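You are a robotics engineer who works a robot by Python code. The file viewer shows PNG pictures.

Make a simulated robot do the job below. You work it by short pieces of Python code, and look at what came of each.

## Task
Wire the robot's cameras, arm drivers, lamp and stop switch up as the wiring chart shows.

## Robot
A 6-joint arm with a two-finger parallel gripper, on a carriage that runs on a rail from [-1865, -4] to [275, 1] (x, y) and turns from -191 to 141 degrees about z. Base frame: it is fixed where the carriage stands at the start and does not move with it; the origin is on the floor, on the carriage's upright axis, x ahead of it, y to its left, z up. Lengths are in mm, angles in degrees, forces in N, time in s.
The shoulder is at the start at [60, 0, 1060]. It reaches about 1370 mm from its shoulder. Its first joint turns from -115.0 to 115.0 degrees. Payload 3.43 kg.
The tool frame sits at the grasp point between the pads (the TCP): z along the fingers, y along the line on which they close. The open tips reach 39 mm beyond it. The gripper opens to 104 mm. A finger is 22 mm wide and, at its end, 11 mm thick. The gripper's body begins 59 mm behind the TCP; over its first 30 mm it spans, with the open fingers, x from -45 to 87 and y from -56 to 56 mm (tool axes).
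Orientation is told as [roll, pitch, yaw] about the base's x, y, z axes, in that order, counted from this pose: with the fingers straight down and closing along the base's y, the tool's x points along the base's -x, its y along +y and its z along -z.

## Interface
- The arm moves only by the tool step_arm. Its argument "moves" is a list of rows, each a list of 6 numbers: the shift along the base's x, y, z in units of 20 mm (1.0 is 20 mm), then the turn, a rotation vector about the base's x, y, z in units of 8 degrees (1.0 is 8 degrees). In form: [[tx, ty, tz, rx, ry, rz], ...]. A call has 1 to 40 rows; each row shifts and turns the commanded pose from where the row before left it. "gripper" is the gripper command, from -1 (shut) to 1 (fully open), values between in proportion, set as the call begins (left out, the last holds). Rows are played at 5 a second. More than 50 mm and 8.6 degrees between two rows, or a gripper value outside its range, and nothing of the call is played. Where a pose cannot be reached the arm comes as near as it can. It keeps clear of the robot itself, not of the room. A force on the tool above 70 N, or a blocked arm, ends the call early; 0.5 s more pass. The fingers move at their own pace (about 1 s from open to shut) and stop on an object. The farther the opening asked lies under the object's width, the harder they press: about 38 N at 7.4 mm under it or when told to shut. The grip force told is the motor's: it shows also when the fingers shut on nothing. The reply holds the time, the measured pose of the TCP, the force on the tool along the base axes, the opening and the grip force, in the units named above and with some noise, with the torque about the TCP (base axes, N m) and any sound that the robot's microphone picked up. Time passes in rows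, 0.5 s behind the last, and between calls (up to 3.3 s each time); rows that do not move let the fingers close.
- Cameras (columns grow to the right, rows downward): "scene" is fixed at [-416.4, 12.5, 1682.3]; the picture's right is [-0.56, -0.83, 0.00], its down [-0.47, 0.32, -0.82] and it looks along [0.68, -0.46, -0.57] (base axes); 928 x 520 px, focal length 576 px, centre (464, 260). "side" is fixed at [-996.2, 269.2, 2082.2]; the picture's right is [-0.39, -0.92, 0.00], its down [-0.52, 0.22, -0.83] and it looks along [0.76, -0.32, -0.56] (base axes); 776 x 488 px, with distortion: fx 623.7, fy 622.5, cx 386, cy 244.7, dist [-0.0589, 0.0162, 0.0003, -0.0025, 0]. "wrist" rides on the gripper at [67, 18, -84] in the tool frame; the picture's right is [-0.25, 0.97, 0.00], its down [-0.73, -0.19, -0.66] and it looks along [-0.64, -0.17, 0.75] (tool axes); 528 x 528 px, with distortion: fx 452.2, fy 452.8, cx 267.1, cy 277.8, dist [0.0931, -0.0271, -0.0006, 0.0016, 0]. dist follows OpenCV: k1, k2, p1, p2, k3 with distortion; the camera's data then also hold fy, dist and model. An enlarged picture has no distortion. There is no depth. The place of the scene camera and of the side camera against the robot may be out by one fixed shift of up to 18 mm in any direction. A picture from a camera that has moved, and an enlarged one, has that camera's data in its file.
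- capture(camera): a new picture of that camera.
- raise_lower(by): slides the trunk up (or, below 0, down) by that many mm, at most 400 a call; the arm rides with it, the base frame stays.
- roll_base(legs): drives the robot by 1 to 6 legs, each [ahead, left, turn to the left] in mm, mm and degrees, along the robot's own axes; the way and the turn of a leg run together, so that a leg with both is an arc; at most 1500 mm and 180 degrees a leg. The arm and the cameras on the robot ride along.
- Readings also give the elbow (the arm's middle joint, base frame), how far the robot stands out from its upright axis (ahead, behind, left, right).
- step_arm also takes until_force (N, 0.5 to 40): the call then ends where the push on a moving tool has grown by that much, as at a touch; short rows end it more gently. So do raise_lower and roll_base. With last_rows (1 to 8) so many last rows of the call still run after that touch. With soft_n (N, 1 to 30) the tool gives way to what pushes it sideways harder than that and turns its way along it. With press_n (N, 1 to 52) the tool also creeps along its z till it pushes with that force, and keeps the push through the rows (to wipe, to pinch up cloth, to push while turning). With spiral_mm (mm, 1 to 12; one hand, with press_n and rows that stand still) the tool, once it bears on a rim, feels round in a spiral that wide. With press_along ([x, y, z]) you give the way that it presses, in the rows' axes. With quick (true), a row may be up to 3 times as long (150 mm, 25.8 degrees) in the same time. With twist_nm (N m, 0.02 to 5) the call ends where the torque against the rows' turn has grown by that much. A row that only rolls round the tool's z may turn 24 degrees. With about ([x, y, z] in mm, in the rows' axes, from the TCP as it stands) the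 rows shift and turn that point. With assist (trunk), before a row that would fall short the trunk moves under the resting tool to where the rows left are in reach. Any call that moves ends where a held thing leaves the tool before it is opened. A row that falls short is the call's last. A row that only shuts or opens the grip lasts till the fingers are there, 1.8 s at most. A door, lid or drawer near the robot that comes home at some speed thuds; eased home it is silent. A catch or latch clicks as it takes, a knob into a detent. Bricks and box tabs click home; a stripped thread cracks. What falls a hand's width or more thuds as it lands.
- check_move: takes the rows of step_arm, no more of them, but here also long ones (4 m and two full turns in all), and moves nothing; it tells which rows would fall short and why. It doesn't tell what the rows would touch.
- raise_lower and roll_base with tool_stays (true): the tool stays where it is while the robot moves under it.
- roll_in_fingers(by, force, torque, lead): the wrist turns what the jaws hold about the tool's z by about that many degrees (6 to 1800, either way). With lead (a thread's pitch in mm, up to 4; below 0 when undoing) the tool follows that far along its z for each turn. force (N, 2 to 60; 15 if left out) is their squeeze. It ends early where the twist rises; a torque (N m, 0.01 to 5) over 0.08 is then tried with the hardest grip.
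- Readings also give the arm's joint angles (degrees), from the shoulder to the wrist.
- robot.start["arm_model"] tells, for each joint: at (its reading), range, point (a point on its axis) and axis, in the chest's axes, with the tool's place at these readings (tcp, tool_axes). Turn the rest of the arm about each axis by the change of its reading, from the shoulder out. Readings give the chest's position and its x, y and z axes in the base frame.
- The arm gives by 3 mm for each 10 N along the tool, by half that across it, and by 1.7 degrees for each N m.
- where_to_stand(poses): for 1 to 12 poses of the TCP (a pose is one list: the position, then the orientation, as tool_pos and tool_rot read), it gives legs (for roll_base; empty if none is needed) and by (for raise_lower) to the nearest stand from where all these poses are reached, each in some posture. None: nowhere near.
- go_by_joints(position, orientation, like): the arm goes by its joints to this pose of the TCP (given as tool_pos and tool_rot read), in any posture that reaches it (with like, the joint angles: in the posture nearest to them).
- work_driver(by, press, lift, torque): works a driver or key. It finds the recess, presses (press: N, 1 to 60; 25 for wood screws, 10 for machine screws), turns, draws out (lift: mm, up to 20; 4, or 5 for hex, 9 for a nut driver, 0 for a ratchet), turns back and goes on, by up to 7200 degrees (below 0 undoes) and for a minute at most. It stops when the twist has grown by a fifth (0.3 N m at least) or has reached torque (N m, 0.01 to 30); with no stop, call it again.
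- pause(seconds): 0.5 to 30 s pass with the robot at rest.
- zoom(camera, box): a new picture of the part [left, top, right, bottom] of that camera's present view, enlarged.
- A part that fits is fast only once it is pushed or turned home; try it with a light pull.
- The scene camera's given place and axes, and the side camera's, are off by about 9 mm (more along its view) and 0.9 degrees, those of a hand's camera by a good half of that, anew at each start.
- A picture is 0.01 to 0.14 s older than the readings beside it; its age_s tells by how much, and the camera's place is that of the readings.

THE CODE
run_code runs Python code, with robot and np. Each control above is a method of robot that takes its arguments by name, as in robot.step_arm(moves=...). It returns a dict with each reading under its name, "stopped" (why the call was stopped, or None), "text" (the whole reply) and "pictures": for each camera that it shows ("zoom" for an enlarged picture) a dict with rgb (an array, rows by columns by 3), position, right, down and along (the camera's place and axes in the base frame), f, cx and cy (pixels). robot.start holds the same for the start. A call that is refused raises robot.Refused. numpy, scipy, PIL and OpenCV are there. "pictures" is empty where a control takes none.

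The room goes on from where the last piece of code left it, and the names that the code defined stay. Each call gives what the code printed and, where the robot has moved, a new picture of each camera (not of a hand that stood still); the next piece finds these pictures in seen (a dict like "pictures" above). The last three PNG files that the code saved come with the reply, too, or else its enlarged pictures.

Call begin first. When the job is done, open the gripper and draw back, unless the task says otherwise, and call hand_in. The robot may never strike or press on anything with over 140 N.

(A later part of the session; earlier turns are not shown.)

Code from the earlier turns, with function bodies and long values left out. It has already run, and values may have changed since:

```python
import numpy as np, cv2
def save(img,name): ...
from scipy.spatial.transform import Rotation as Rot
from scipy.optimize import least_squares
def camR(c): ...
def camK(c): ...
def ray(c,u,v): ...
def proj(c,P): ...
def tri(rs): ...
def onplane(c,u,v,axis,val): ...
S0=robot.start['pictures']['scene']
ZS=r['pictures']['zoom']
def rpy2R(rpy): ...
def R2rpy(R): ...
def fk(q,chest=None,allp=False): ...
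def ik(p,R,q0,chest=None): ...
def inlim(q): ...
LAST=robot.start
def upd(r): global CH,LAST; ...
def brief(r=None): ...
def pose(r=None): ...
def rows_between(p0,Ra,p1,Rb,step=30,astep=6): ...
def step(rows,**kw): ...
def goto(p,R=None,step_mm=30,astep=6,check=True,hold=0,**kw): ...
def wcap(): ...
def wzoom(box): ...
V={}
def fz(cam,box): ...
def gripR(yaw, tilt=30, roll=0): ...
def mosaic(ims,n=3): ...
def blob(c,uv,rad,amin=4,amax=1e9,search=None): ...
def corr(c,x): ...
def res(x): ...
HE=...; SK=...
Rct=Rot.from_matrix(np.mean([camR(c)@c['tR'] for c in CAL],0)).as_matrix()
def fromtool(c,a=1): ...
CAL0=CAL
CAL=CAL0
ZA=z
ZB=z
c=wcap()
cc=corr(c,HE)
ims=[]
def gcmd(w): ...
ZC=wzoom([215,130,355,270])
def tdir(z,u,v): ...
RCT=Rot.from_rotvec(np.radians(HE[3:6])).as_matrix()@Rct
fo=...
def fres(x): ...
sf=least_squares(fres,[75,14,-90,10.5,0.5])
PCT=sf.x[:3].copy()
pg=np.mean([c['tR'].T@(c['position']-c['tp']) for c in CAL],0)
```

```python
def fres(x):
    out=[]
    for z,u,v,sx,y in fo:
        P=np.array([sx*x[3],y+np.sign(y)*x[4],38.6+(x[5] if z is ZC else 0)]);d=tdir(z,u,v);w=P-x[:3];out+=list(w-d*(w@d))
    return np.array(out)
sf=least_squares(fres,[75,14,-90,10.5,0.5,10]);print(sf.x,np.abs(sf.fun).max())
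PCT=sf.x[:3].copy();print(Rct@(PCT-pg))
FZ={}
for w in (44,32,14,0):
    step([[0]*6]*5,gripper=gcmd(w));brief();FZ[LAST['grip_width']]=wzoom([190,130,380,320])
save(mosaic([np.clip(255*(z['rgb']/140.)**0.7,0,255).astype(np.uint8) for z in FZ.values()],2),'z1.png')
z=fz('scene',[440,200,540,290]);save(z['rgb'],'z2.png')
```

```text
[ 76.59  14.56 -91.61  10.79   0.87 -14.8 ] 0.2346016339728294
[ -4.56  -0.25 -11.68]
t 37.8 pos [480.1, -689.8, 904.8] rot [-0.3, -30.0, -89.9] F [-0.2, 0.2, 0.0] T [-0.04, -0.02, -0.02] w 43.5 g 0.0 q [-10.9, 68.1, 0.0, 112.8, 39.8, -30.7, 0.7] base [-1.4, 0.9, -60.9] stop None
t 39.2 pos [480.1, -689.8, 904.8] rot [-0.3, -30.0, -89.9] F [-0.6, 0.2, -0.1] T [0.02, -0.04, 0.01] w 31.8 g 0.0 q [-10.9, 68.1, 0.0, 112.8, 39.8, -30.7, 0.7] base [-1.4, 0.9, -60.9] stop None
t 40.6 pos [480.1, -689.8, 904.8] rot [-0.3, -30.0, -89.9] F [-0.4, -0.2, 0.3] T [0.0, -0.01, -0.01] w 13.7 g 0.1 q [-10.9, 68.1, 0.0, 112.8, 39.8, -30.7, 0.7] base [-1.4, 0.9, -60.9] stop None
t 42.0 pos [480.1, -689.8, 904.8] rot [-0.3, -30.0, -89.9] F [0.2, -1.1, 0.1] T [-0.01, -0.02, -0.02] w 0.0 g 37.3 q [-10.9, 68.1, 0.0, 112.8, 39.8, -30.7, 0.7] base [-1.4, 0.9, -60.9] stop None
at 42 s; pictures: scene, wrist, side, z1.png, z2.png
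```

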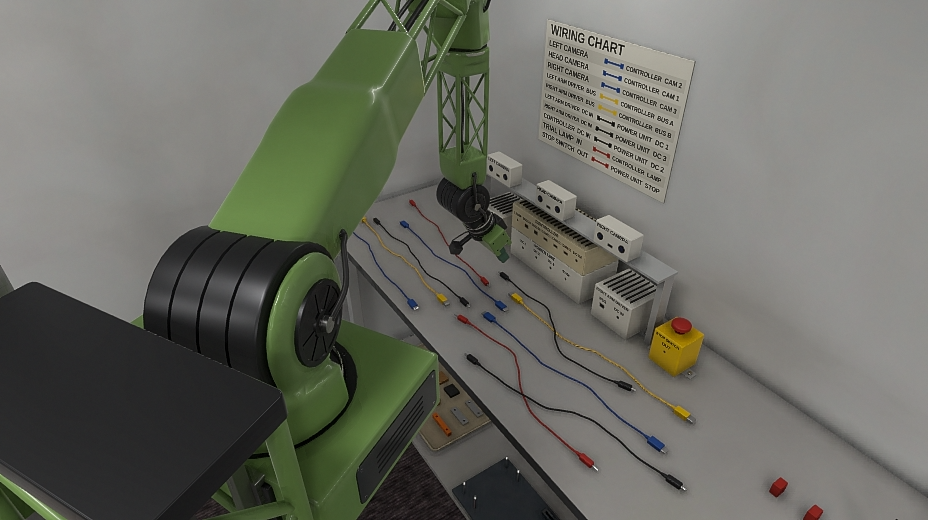

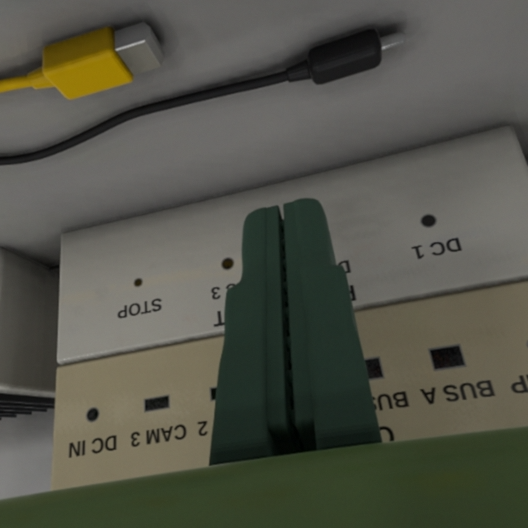

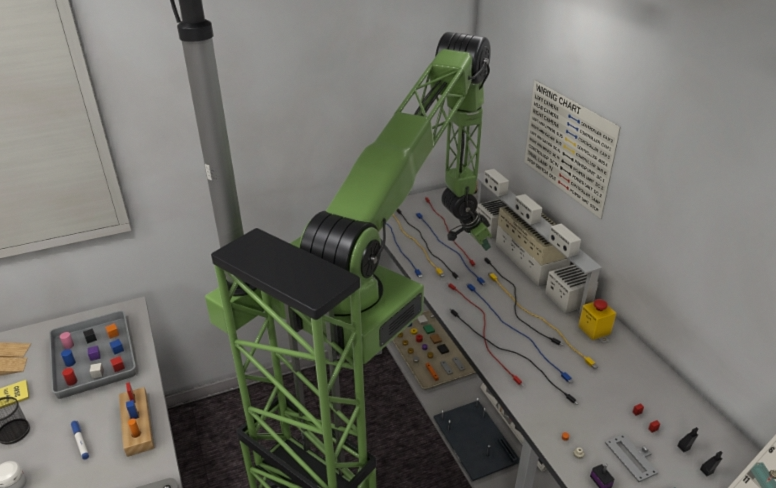

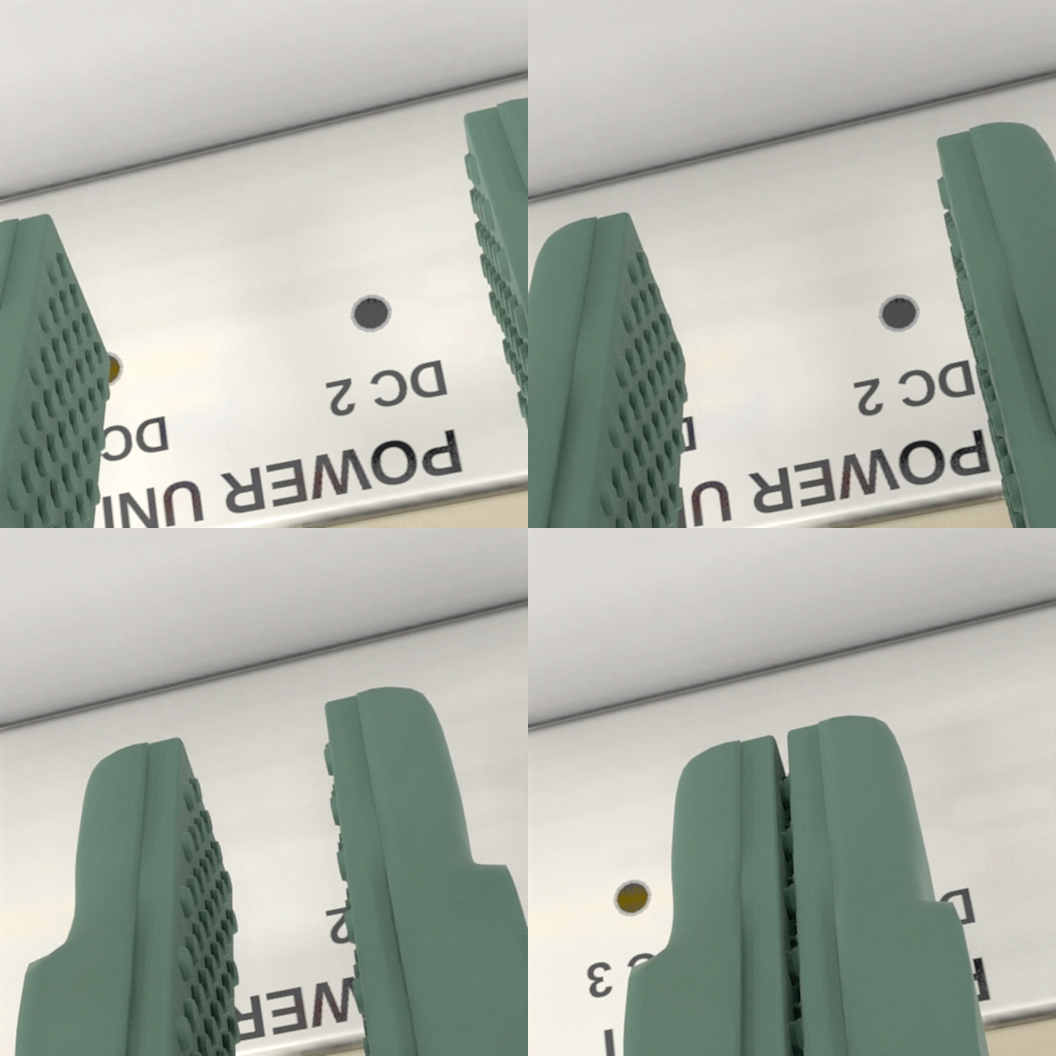

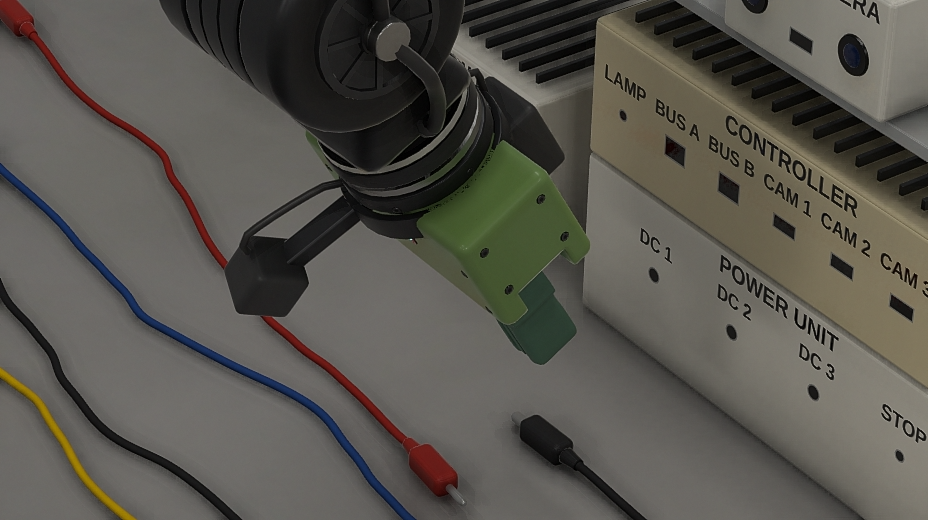

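```python
for w,(u,v),sy in [(43.5,(48,213),-1),(43.5,(464,114),1),(31.8,(99,211),-1),(31.8,(409,139),1),(13.7,(179,209),-1),(13.7,(325,175),1),(0.0,(246,207),-1),(0.0,(260,203),1)]:
    d=tdir(FZ[w],u,v);print(w,PCT+d*(10.79-PCT[0])/d[0])
def tipz(w): return 19.9+0.184*w
def fixc(c):
    d=corr(c,HE);Rt=camR(d).T@RCT;d['R']=Rt;d['p']=d['position']-Rt@PCT;return d
def cam(): return fixc(wcap())
def camz(box): return fixc(wzoom(box))
step([[0]*6]*4,gripper=gcmd(30))
def meas():
    c=cam();uv=proj(c,SK['DC1']);z=camz([uv[0]-44,uv[1]-44,uv[0]+44,uv[1]+44]);b=blob(z,proj(z,SK['DC1']),110,amin=500)
    return np.array(LAST['tool_pos']),c['p'],onplane(z,*b,1,-808.1)
a0=meas();print(a0)
for d in ([1,0,0],[1,0,0],[1,0,0],[-1,0,0],[-1,0,0],[-1,0,0],[-.5,0,0],[0,0,1],[0,0,1],[0,0,-1],[0,0,-1],[0,0,0],[10,0,0],[-10,0,0],[0,-10,0],[0,10,0]):
    step([list(np.array(d)/20)+[0,0,0]]+[[0]*6]*1);a=meas();print(d,a[0]-a0[0],a[1]-a0[1],a[2]-a0[2])
```

```text
43.5 [ 10.79 -22.66  27.38]
43.5 [10.79 22.88 27.66]
31.8 [ 10.79 -16.62  25.27]
31.8 [10.79 16.88 25.2 ]
13.7 [10.79 -7.6  21.88]
13.7 [10.79  7.89 21.93]
0.0 [10.79 -0.45 19.26]
0.0 [10.79  1.01 19.41]
(array([ 480.1, -689.8,  904.8]), array([ 477.15, -691.54,  907.38]), array([ 536.73, -808.1 ,  848.59]))
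[1, 0, 0] [ 0.9 -0.4 -0.2] [ 2.98  0.42 -1.94] [ 1.36  0.   -1.82]
[1, 0, 0] [ 0.3 -1.2  0.9] [ 3.23  0.12 -1.01] [ 0.86  0.   -0.9 ]
[1, 0, 0] [ 2.  -1.3 -0.1] [ 4.54 -0.85 -1.85] [ 1.02  0.   -1.61]
[-1, 0, 0] [ 1.9 -1.4 -0.7] [ 3.16  0.16 -1.15] [ 0.66  0.   -1.33]
[-1, 0, 0] [ 0.7  0.4 -0.9] [ 2.34  1.53 -1.45] [ 0.55  0.   -1.69]
[-1, 0, 0] [-1.4 -0.7 -0.1] [-0.26 -0.34 -2.19] [-0.59  0.   -2.02]
[-0.5, 0, 0] [-1.1 -0.5 -0.1] [ 0.02 -0.14 -2.19] [-0.55  0.   -2.05]
[0, 0, 1] [-1.  -0.8  0.8] [ 1.42  0.83 -0.  ] [ 1.04  0.   -1.28]
[0, 0, 1] [-1.2  0.1  1. ] [1.96 0.97 1.64] [ 1.54  0.   -0.94]
[0, 0, -1] [-0.8  0.6 -0.4] [ 0.81  0.47 -1.37] [ 0.47  0.   -1.82]
[0, 0, -1] [-0.8 -1.1 -0.8] [ 1.51  0.47 -1.43] [ 1.1   0.   -0.97]
[0, 0, 0] [-0.8 -1.2 -0.6] [ 1.61  0.47 -1.31] [ 1.15  0.   -1.  ]
[10, 0, 0] [ 8.8 -1.5 -0.2] [10.11 -0.64 -0.91] [-0.07  0.   -0.27]
[-10, 0, 0] [-1.2 -1.6 -0.4] [ 1.57  0.6  -0.93] [ 2.29  0.   -1.05]
[0, -10, 0] [ -0.7 -11.2   0. ] [ 1.55 -9.9  -1.28] [ 0.78  0.   -0.94]
[0, 10, 0] [-1.5 -1.5 -1.1] [ 0.32  0.11 -2.08] [ 0.3   0.   -1.78]
at 52 s; pictures: scene, wrist, side, 168_zoom.png, 171_zoom.png, 174_zoom.png
```

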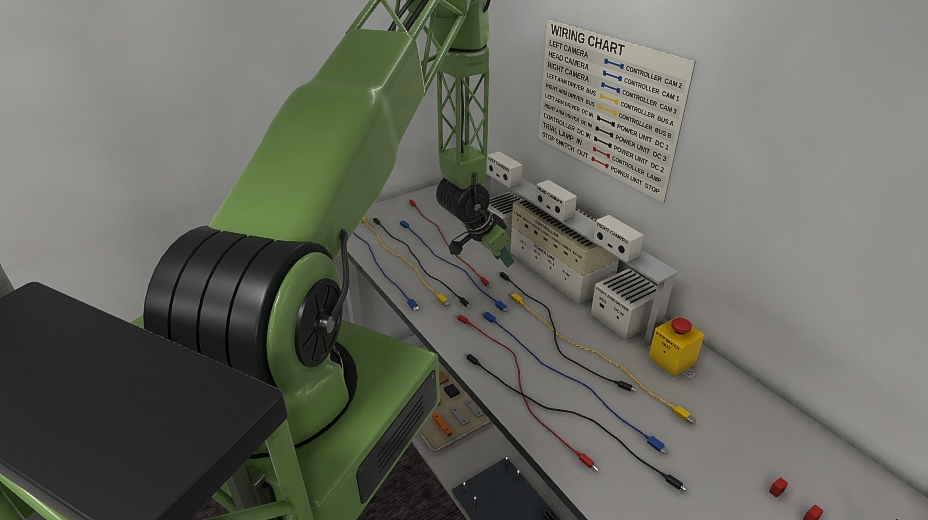

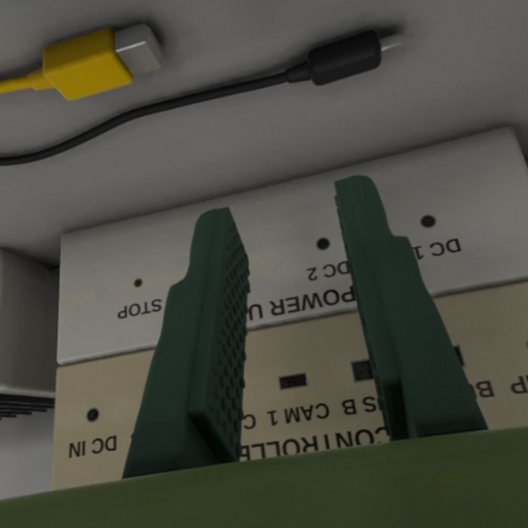

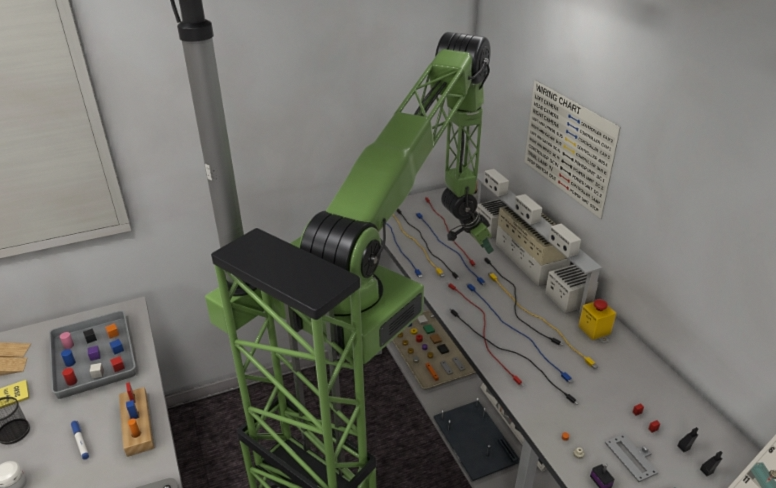

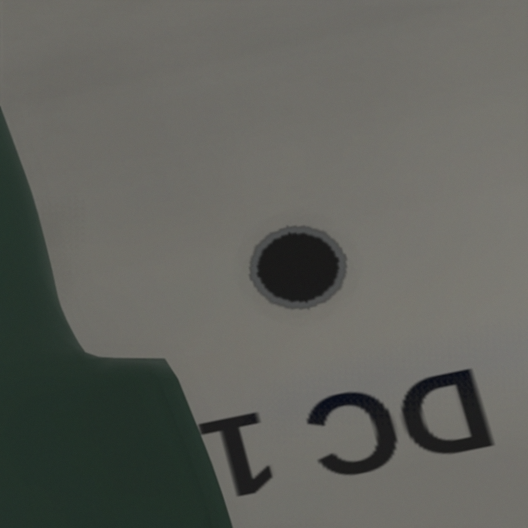

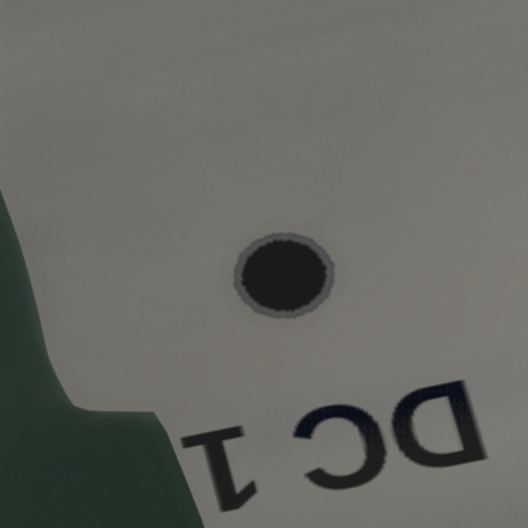

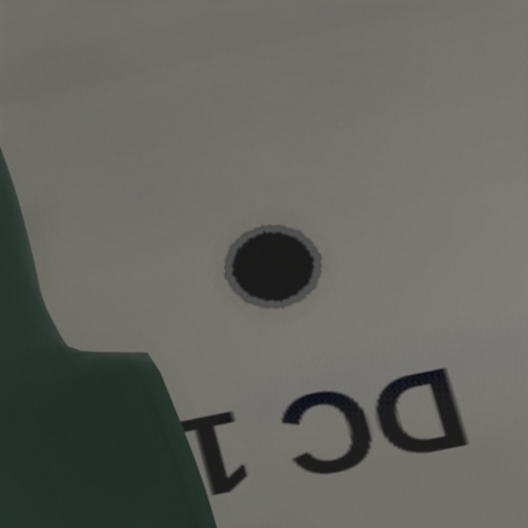

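```python
def tipz(w): return 19.6+0.186*w
def base(): return np.array(LAST['robot x, y, heading'],float)
def j1for(p,R,h=None):
    b=base();h=b[2] if h is None else h
    w=np.array(p)-R[:,2]*214.4;s=b[:2]+60*np.array([np.cos(np.radians(h)),np.sin(np.radians(h))])
    return (h-np.degrees(np.arctan2(w[1]-s[1],w[0]-s[0]))+180)%360-180
def interp(p0,Ra,p1,Rb,t):
    return p0+(np.array(p1)-p0)*t,Rot.from_rotvec(Rot.from_matrix(Rb@Ra.T).as_rotvec()*t).as_matrix()@Ra
JM=18
def turn(d,stays=True):
    r=upd(robot.roll_base(legs=[[0,0,float(d)]],tool_stays=stays))
    if r['stopped']: print('TURN STOP',r['stopped'])
    return r
def travel(p,R=None,jend=14,**kw):
    p=np.array(p,float)
    if R is None:R=pose()[1]
    for it in range(8):
        p0,Ra=pose();ts=np.linspace(0,1,41)
        js=np.array([j1for(*interp(p0,Ra,p,R,t)) for t in ts])
        if np.all(np.abs(js[1:])<max(JM,abs(js[0]))+0.01) and abs(js[-1])<jend: return goto(p,R,**kw)
        want=-js[-1]*0.93
        d=np.clip(want,(-16.5-js[0])*0.93,(16.5-js[0])*0.93)
        if abs(d)>2.5:
            turn(d)
            if LAST['stopped']: raise RuntimeError(LAST['stopped'])
            p0,Ra=pose();js=np.array([j1for(*interp(p0,Ra,p,R,t)) for t in ts])
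        bad=np.where(np.abs(js)>max(JM,abs(js[0]))+0.01)[0]
        if len(bad)==0: return goto(p,R,**kw)
        t=ts[max(bad[0]-1,0)]
        if t>0:
            k2=dict(kw);k2.pop('hold',None);r=goto(*interp(p0,Ra,p,R,t),**k2)
            if r['stopped']: return r
    raise RuntimeError('travel failed')
def settle(): return upd(robot.pause(seconds=0.5))
print(j1for(*pose()),LAST['joint angles'])
step([[0]*6]*2,gripper=1)
travel([610,-670,950],gripR(-85,30),hold=2);brief();V['l1']=cam()
travel([720,-670,950],gripR(-85,30),hold=2);brief();V['l2']=cam()
travel([810,-670,950],gripR(-85,30),hold=2);brief();V['l3']=cam()
travel([700,-660,1030],gripR(-85,30),hold=2);brief();V['l4']=cam()
save(mosaic([V[k]['rgb'] for k in ('l1','l2','l3','l4')],2),'z1.png')
```

```text
-11.211712699071171 [-10.9, 68.2, 0.0, 112.8, 39.8, -30.7, 0.8]
t 59.0 pos [609.4, -667.7, 950.6] rot [0.0, -29.8, -85.0] F [-1.3, -0.6, -0.2] T [0.04, 0.01, -0.02] w 104.0 g 0.0 q [0.1, 65.2, 0.0, 105.9, 55.0, -23.9, -14.7] base [1.7, 3.1, -43.3] stop None
t 60.2 pos [719.6, -671.0, 950.1] rot [-0.1, -30.4, -85.1] F [-0.1, 0.0, 0.2] T [0.02, 0.0, -0.03] w 104.0 g 0.0 q [-5.1, 67.7, 0.0, 93.5, 82.9, -22.1, -39.4] base [1.6, 3.1, -43.3] stop None
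t 61.7 pos [811.7, -668.7, 949.6] rot [0.1, -29.9, -84.9] F [0.2, 0.0, 0.1] T [0.02, -0.03, 0.02] w 104.0 g 0.0 q [-8.4, 70.6, 0.0, 81.8, 107.0, -23.5, -62.4] base [1.7, 3.1, -43.3] stop None
t 63.4 pos [700.5, -660.6, 1030.3] rot [0.2, -29.9, -84.9] F [-0.1, -0.5, -0.3] T [0.04, -0.01, -0.02] w 104.0 g 0.1 q [-4.5, 60.8, 0.0, 99.4, 84.8, -21.1, -42.3] base [1.7, 3.1, -43.3] stop None
at 63 s; pictures: scene, wrist, side, z1.png
```

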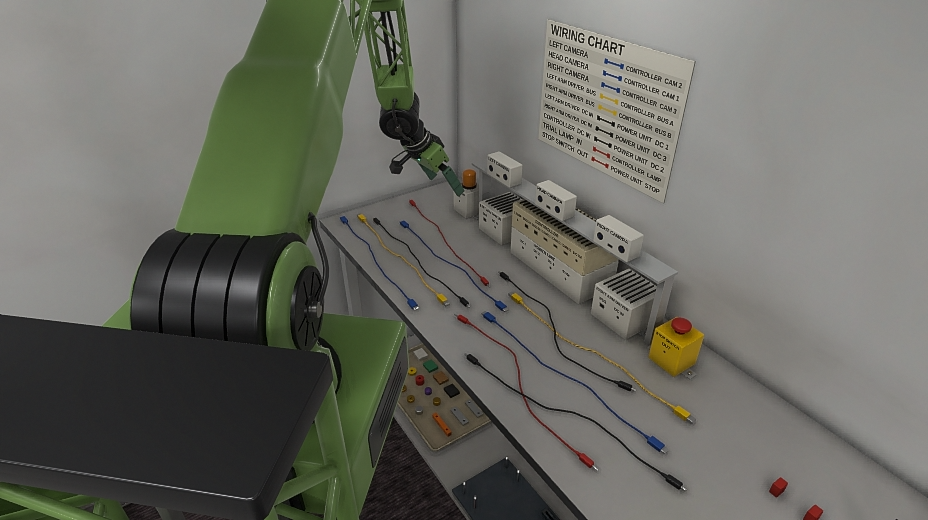

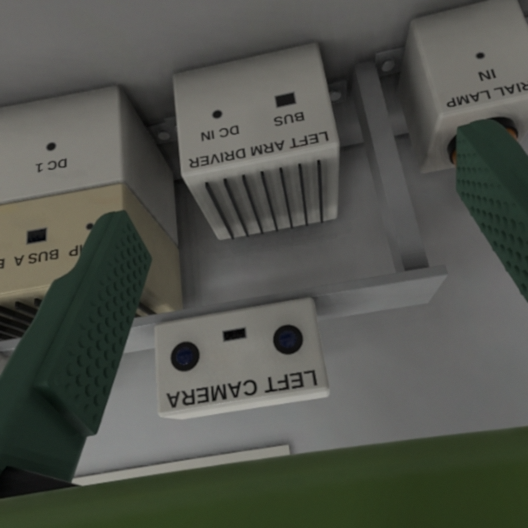

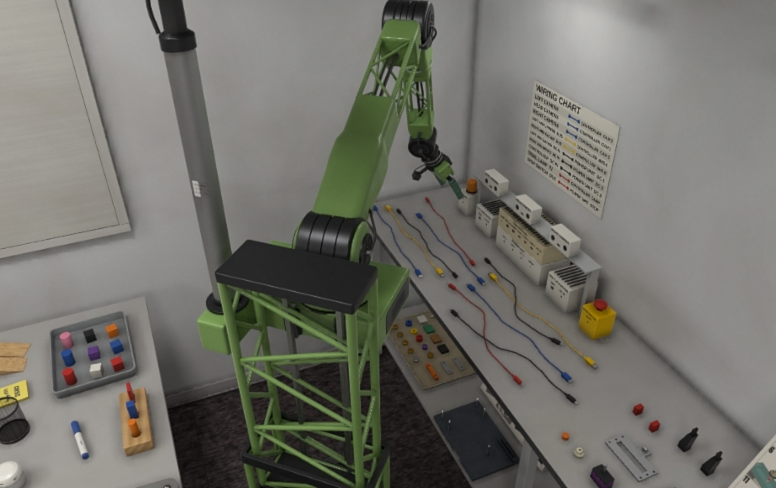

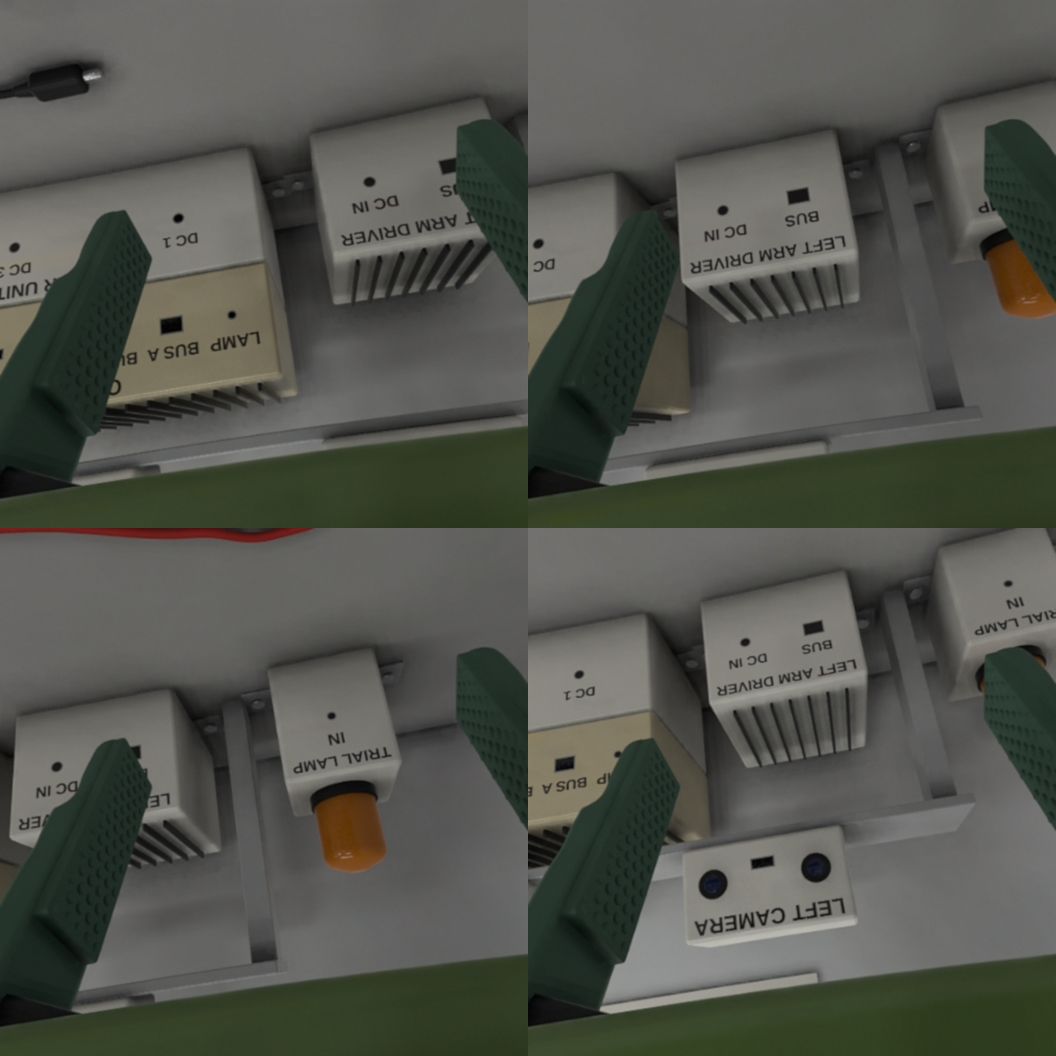

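```python
def trib(obs,rad=12):
    rs=[]
    for k,u,v in obs:
        b=blob(V[k],(u,v),rad,amin=6)
        if b is None: b=(u,v);print('  no blob',k,u,v)
        rs.append(ray(V[k],*b))
    return tri(rs)
for k,o in {'DC1':[('l1',178,218),('l2',10,243),('l4',51,146)],'LDC':[('l1',369,182),('l2',195,210),('l3',56,238),('l4',217,114)],'LBUS':[('l2',270,196),('l4',285,99)],'TLAMP':[('l3',331,188),('l4',480,55)],'BUSA':[('l1',171,325),('l4',37,236)]}.items():
    P,e=trib(o,18 if 'BUS' in k else 10);print(k,P,np.round(e,2),SK.get(k))
    if k not in SK: SK[k]=P
print(onplane(V['l1'],*blob(V['l1'],(232,315),10),1,-808.5),onplane(V['l4'],*blob(V['l4'],(234,334),18),1,-808.5))
travel([330,-670,950],gripR(-85,30),hold=2);brief();V['r1']=cam()
travel([210,-670,950],gripR(-85,30),hold=2);brief();V['r2']=cam()
travel([100,-670,950],gripR(-85,30),hold=2);brief();V['r3']=cam()
travel([220,-660,1030],gripR(-85,30),hold=2);brief();V['r4']=cam()
save(mosaic([V[k]['rgb'] for k in ('r1','r2','r3','r4')],2),'z1.png')
```

```text
DC1 [ 534.2  -810.8   844.85] [1.21 0.3  1.17] [ 536.4  -808.14  846.58]
LDC [ 659.08 -809.78  845.41] [1.59 0.73 1.76 0.83] None
LBUS [ 708.43 -813.32  842.37] [0.67 0.67] None
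TLAMP [ 840.44 -810.94  844.53] [1.3 1.3] None
BUSA [ 525.5  -811.65  915.62] [1.15 1.15] [ 527.99 -808.33  916.96]
[ 564.3  -808.5   915.43] [ 654.35 -808.5  1007.71]
t 68.8 pos [330.6, -670.1, 948.9] rot [0.0, -30.1, -84.9] F [0.1, 0.7, -0.5] T [0.01, -0.03, -0.01] w 104.0 g 0.0 q [7.2, 64.4, 0.0, 128.0, 17.7, -41.7, 7.5] base [-0.9, -0.5, -53.9] stop None
t 73.3 pos [208.1, -670.2, 950.2] rot [0.0, -29.9, -84.9] F [0.1, -0.6, 0.5] T [0.01, 0.01, -0.02] w 104.0 g 0.0 q [-0.1, 65.1, 0.0, 134.0, 9.6, -48.7, 6.2] base [3.5, -1.3, -70.6] stop None
t 75.0 pos [101.7, -668.3, 949.7] rot [0.0, -30.0, -84.8] F [1.1, 0.2, 0.4] T [0.03, -0.01, -0.01] w 104.0 g 0.1 q [11.3, 65.9, 0.0, 137.2, 1.9, -53.0, 1.4] base [3.5, -1.2, -70.6] stop None
t 76.9 pos [218.9, -661.1, 1029.8] rot [-0.2, -30.0, -85.3] F [-0.2, 1.0, 0.6] T [-0.02, -0.03, -0.01] w 104.0 g 0.0 q [-1.4, 57.2, 0.0, 137.5, 11.6, -44.3, 5.8] base [3.5, -1.2, -70.6] stop None
at 77 s; pictures: scene, wrist, side, z1.png
```

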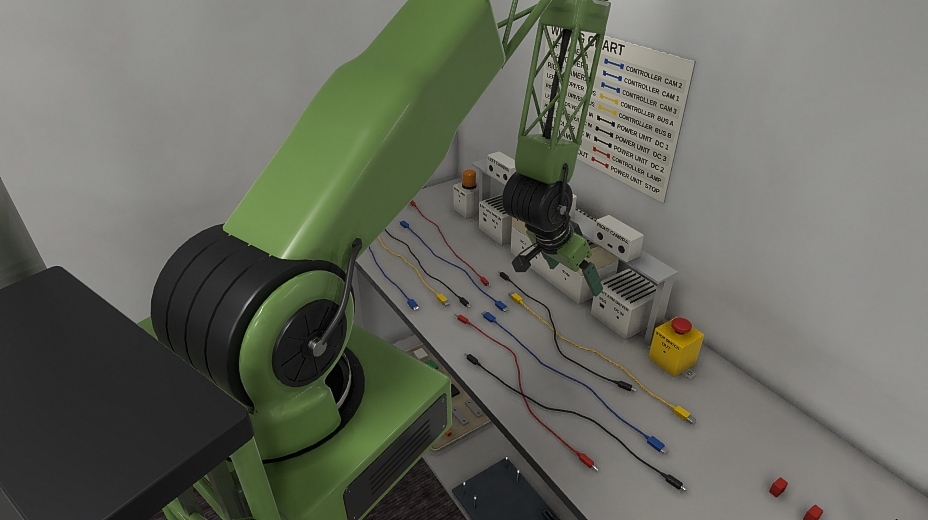

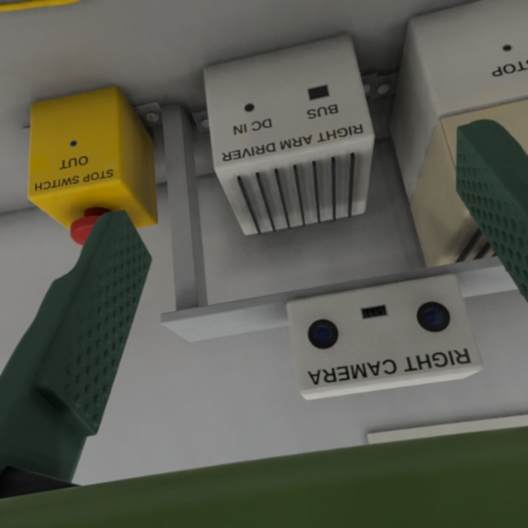

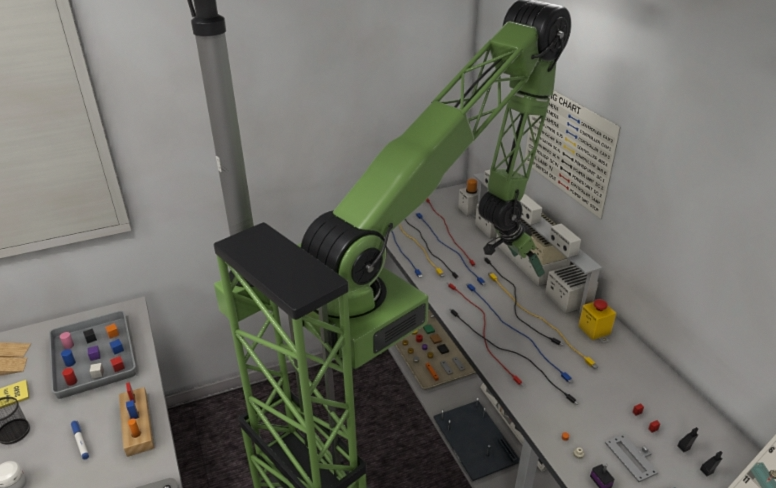

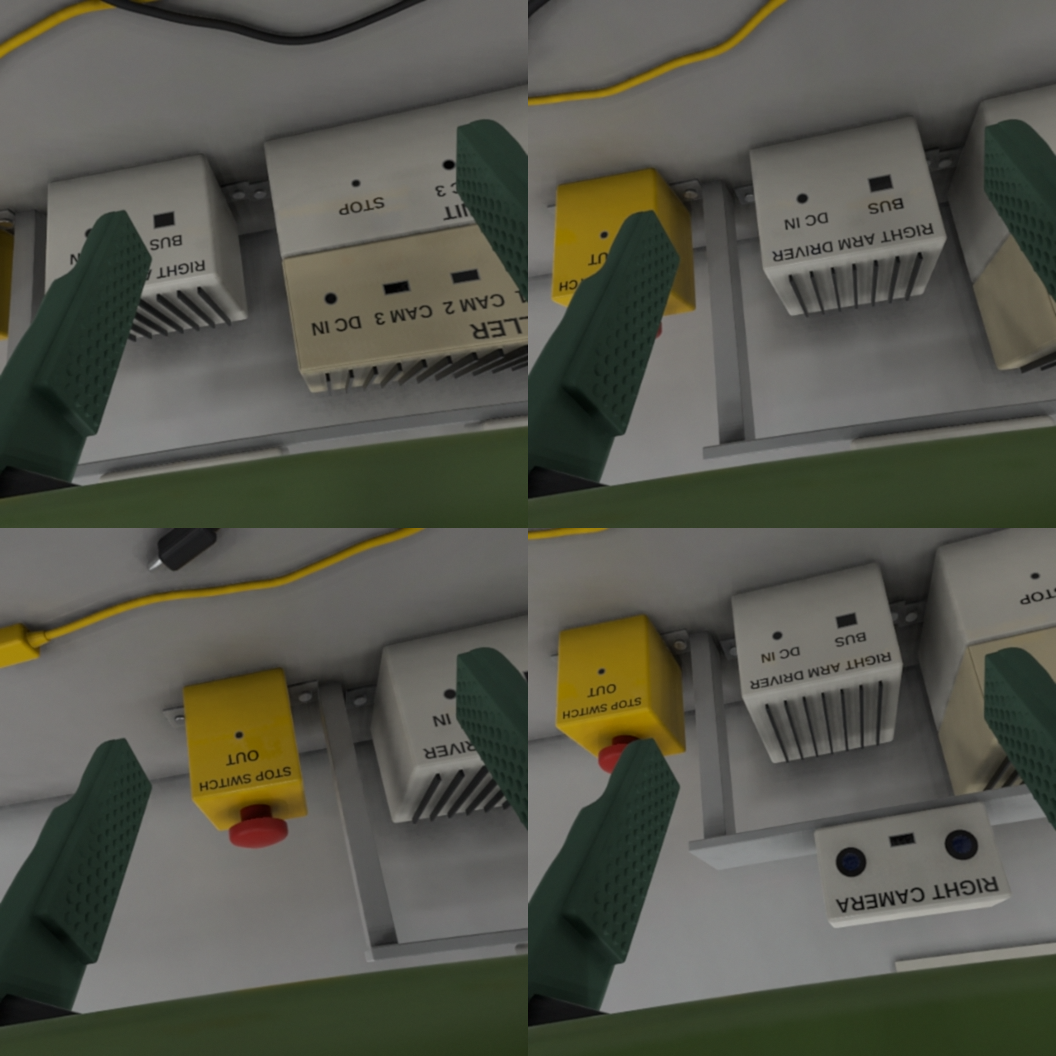

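```python
for k,o in {'STOP':[('r1',356,183),('r4',507,48)],'RDC':[('r2',274,198),('r3',450,166),('r4',249,107)],'RBUS':[('r1',164,219),('r2',352,183),('r4',318,92)],'SOUT':[('r2',76,234),('r3',239,206),('r4',73,143)]}.items():
    P,e=trib(o,18 if 'BUS' in k else 9);print(k,P,np.round(e,2),SK.get(k))
    if k not in SK: SK[k]=P
print(onplane(V['r4'],*blob(V['r4'],(374,311),18),1,-807))
SK['LBUS']=np.array([709.5,-809.5,845.5]);SK['LDC']=np.array([660,-809.3,846]);SK['TLAMP']=np.array([841,-810,845]);SK['CLAMP']=np.array([565,-808.6,916.6]);SK['LCAM']=np.array([655.5,-809,1007]);SK['RCAM']=onplane(V['r4'],*blob(V['r4'],(374,311),18),1,-807)
# scene camera: from the start picture
sp={'TLAMP':None}
im=cv2.resize(S0['rgb'][140:400,440:720],None,fx=4,fy=4,interpolation=cv2.INTER_CUBIC)
for k,P in SK.items():
    u,v=proj(S0,P);cv2.circle(im,(int((u-440+.5)*4),int((v-140+.5)*4)),4,(255,0,255),1)
save(im,'z1.png')
```

```text
STOP [ 371.22 -807.9   847.96] [0.18 0.18] [ 371.95 -807.25  848.04]
  no blob r3 450 166
RDC [ 200.09 -810.29  846.2 ] [0.59 0.4  0.38] None
RBUS [ 248.87 -807.12  848.4 ] [0.61 1.   0.41] None
SOUT [  68.45 -810.88  846.28] [0.47 0.27 0.43] None
[ 254.81 -807.   1008.01]
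at 77 s; pictures: z1.png
```

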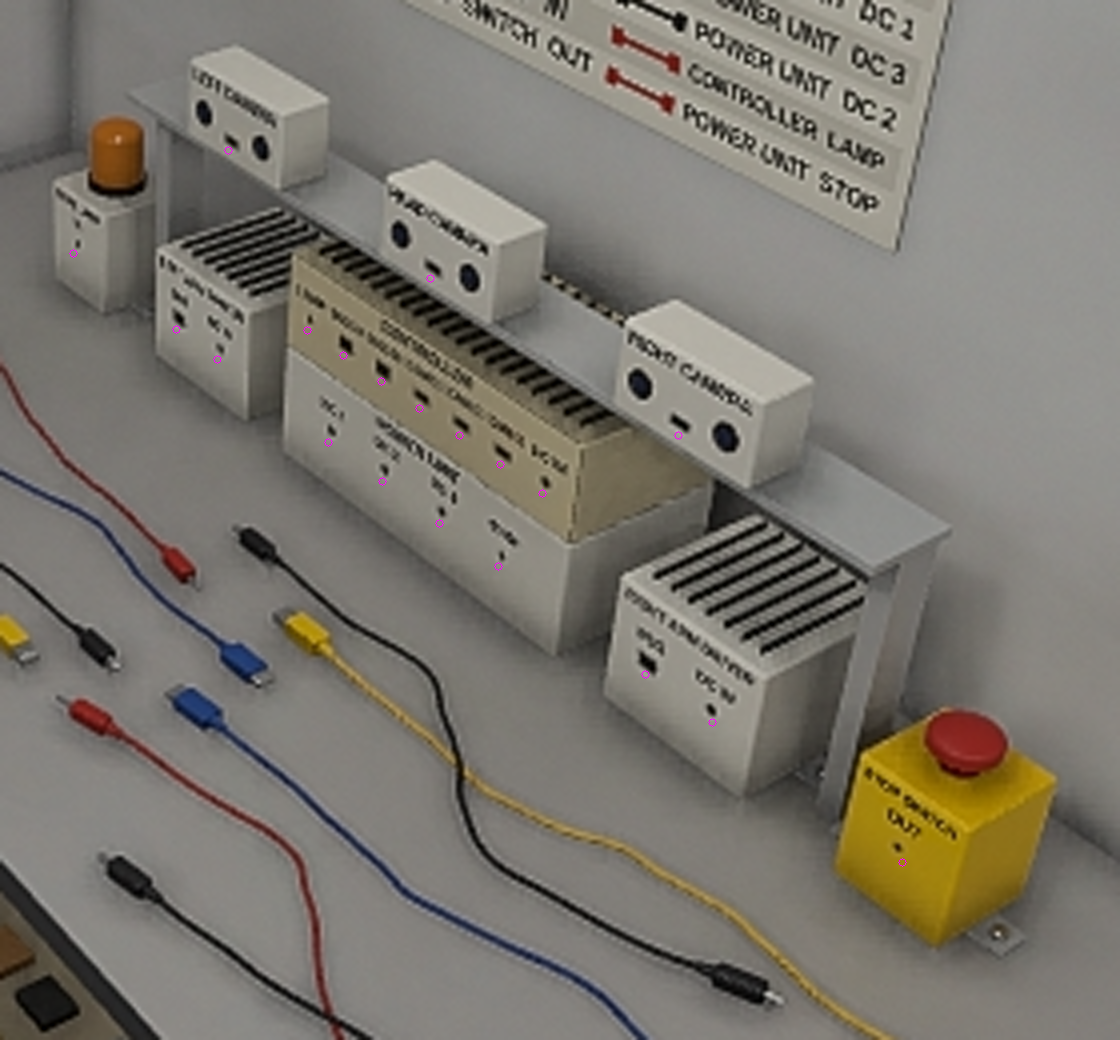

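```python
SK['RDC']=np.array([200,-807.5,848]);SK['SOUT']=np.array([68.5,-808,848.])
c=fixc(CAL0[4]);print('table z',onplane(c,527-(800-528),527-(880-528),1,-807.6),onplane(c,527-(650-528),527-(880-528),1,-807.6))
Sp={'TLAMP':(78,243),'LBUS':(179,317),'LDC':(220,348),'CLAMP':(310,319),'BUSA':(346,345),'BUSB':(383,370),'CAM1':(422,397),'CAM2':(461,425),'CAM3':(503,453),'CDC':(545,482),'DC1':(331,430),'DC2':(385,469),'DC3':(442,511),'STOP':(502,554),'RBUS':(648,662),'RDC':(711,709),'SOUT':(898,847),'LCAM':(232,142),'HEAD':(433,269),'RCAM':(681,422)}
Sp={k:(np.array(v)/4-.5+[440,140]) for k,v in Sp.items()}
c1=fixc(V['s1']);PL={}
for k,p,q in [('r1R',(325,152),(484,281)),('b2R',(212,155),(501.5,305)),('k2L',(325,204),(504,275.5)),('y2L',(227,202),(516.5,297.5)),('b3L',(170,108),(489,316.5)),('r2L',(176,25),(462.5,318.5)),('k1R',(256,60),(464,301))]:
    PL[k]=(onplane(c1,*p,2,809),np.array(q,float))
def rs(x):
    cc=corr(S0,x);return np.r_[np.concatenate([proj(cc,SK[k])-v for k,v in Sp.items()]),np.concatenate([0.5*(proj(cc,P)-v) for P,v in PL.values()]),x[:3]/15]
ss=least_squares(rs,np.zeros(6));SE=ss.x;print(SE,np.abs(ss.fun).max(),ss.fun.std())
Dp={'TLAMP':(189,109),'LBUS':(231,149),'LDC':(248,165),'CLAMP':(287,156),'BUSA':(302,169),'BUSB':(317,183),'CAM1':(332,196),'CAM2':(347,210),'CAM3':(364,225),'CDC':(380,240),'DC1':(294,209),'DC2':(315,229),'DC3':(338,251),'STOP':(361,273),'RBUS':(416,326),'RDC':(440,349),'SOUT':(508,414),'LCAM':(260,70),'HEAD':(341,138),'RCAM':(432,216)}
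def rd(x):
    cc=corr(ZS,x);return np.r_[np.concatenate([proj(cc,SK[k])-v for k,v in Dp.items()]),x[:3]/5]
sd=least_squares(rd,np.zeros(6));DE=sd.x;print(DE,np.abs(sd.fun).max(),sd.fun.std())
def warp(c,origin,eu,ev,W,H):
    uu,vv=np.meshgrid(np.arange(W),np.arange(H))
    P=np.array(origin,float)+uu[...,None]*np.array(eu,float)+vv[...,None]*np.array(ev,float)
    q=(P-np.array(c['position']))@camR(c).T;z=q[...,2];x=q[...,0]/z;y=q[...,1]/z
    bad=(z<=1)|(np.abs(x)>1.2)|(np.abs(y)>1.2)
    if c.get('dist') is not None:
        k1,k2,p1,p2,k3=c['dist'];r2=x*x+y*y;f=1+k1*r2+k2*r2*r2+k3*r2**3
        x,y=x*f+2*p1*x*y+p2*(r2+2*x*x),y*f+p1*(r2+2*y*y)+2*p2*x*y
    mu=(x*c['f']+c['cx']).astype(np.float32);mv=(y*c.get('fy',c['f'])+c['cy']).astype(np.float32);mu[bad]=-10
    return cv2.remap(np.ascontiguousarray(c['rgb']),mu,mv,cv2.INTER_CUBIC)
def topview(cs,x0=1080,x1=-200,y0=-860,y1=-420,s=1.25,z=806,grid=50):
    # as seen from the robot: +x to the left, -y up
    W,H=int((x0-x1)*s),int((y1-y0)*s);im=np.zeros((H,W,3),np.uint8)
    for c in cs:
        w=warp(c,[x0,y0,z],[-1/s,0,0],[0,1/s,0],W,H);m=cv2.erode((w.sum(2)>0).astype(np.uint8),np.ones((5,5)))>0;im[m]=w[m]
    im=np.clip(255*(im/190.)**0.8,0,255).astype(np.uint8);ov=im.copy()
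    for x in range(int(np.ceil(x1/grid))*grid,int(x0)+1,grid):
        u=int(round((x0-x)*s));cv2.line(ov,(u,0),(u,H),(0,255,255),1);cv2.putText(im,str(x),(u+2,12),0,0.4,(255,0,255),1);cv2.putText(ov,str(x),(u+2,12),0,0.4,(255,0,255),1)
    for y in range(int(np.ceil(y0/grid))*grid,int(y1)+1,grid):
        v=int(round((y-y0)*s));cv2.line(ov,(0,v),(W,v),(0,255,255),1);cv2.putText(im,str(y),(2,v-2),0,0.4,(255,0,255),1);cv2.putText(ov,str(y),(2,v-2),0,0.4,(255,0,255),1)
    return cv2.addWeighted(im,0.75,ov,0.25,0)
save(topview([corr(S0,SE)]),'z1.png')
```

```text
table z [ 411.89 -807.6   805.53] [ 507.17 -807.6   808.06]
[-0.9  -0.5  -5.64  0.3   0.05 -0.08] 0.4894538525433063 0.21288134617084997
[-5.84 -1.1  11.11  0.18  0.42 -0.49] 2.2224967593051494 0.7470751740227651
at 77 s; pictures: z1.png
```

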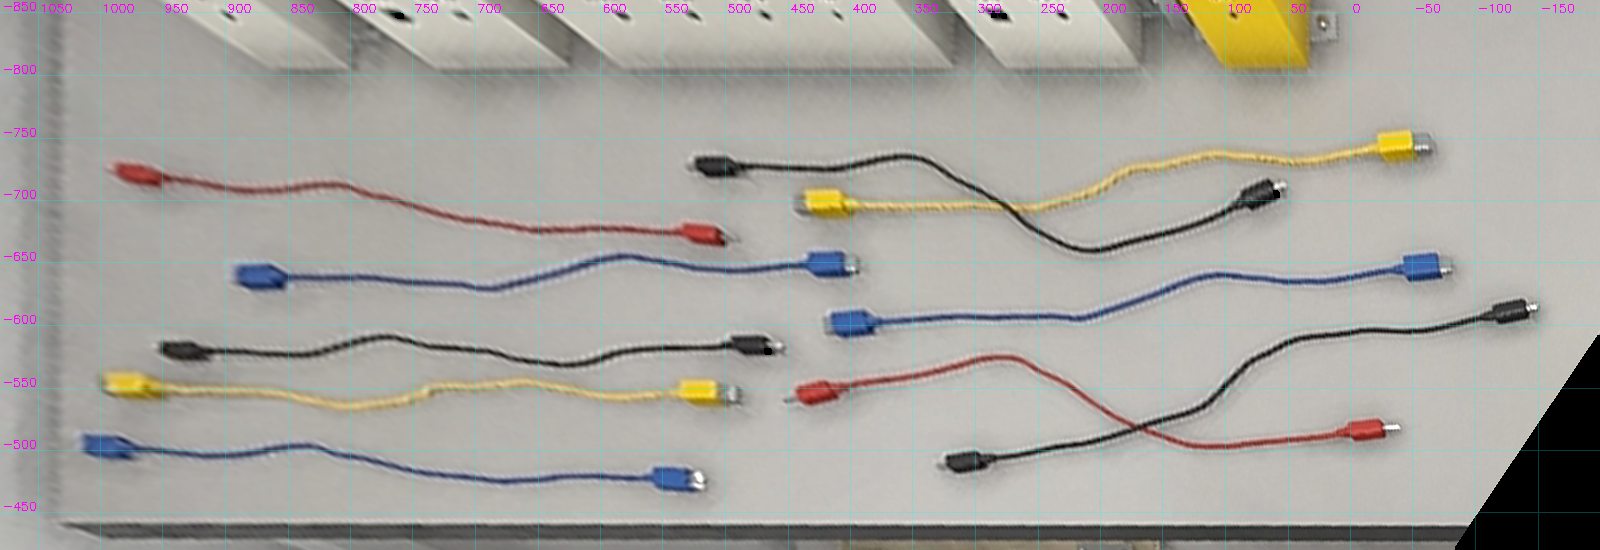

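```python
travel([300,-660,960],gripR(-133,30),hold=3,gripper=gcmd(14));brief()
c=cam();u,v=proj(corr(S0,SE),c['p']-c['R'][:,2]*80)
z=corr(fz('scene',[u-80,v-80,u+80,v+70]),SE)
R=c['R'];im=warp(z,c['p']+R@np.array([130,0,-270]),-R[:,0]/3,R[:,2]/3,750,930)
im=np.clip(255*(im/170.)**0.6,0,255).astype(np.uint8)
for x in range(-120,131,20):
    cv2.line(im,((130-x)*3,0),((130-x)*3,930),(0,255,255),1);cv2.putText(im,str(x),((130-x)*3,12),0,0.4,(255,0,255))
for zz in range(-260,41,20):
    cv2.line(im,(0,(zz+270)*3),(750,(zz+270)*3),(0,255,255),1);cv2.putText(im,str(zz),(0,(zz+270)*3),0,0.4,(255,0,255))
save(im,'z1.png');d=c['p']-z['position'];print(R.T@d/np.linalg.norm(d))
```

```text
t 81.5 pos [299.3, -659.4, 960.8] rot [0.0, -30.0, -133.0] F [0.0, 0.3, 0.5] T [0.0, 0.0, 0.02] w 13.8 g 0.1 q [0.1, 63.1, 0.0, 123.3, 65.7, -32.1, 11.6] base [-2.3, 1.3, -57.4] stop None
[0.29 0.81 0.52]
at 82 s; pictures: scene, wrist, side, z1.png
```

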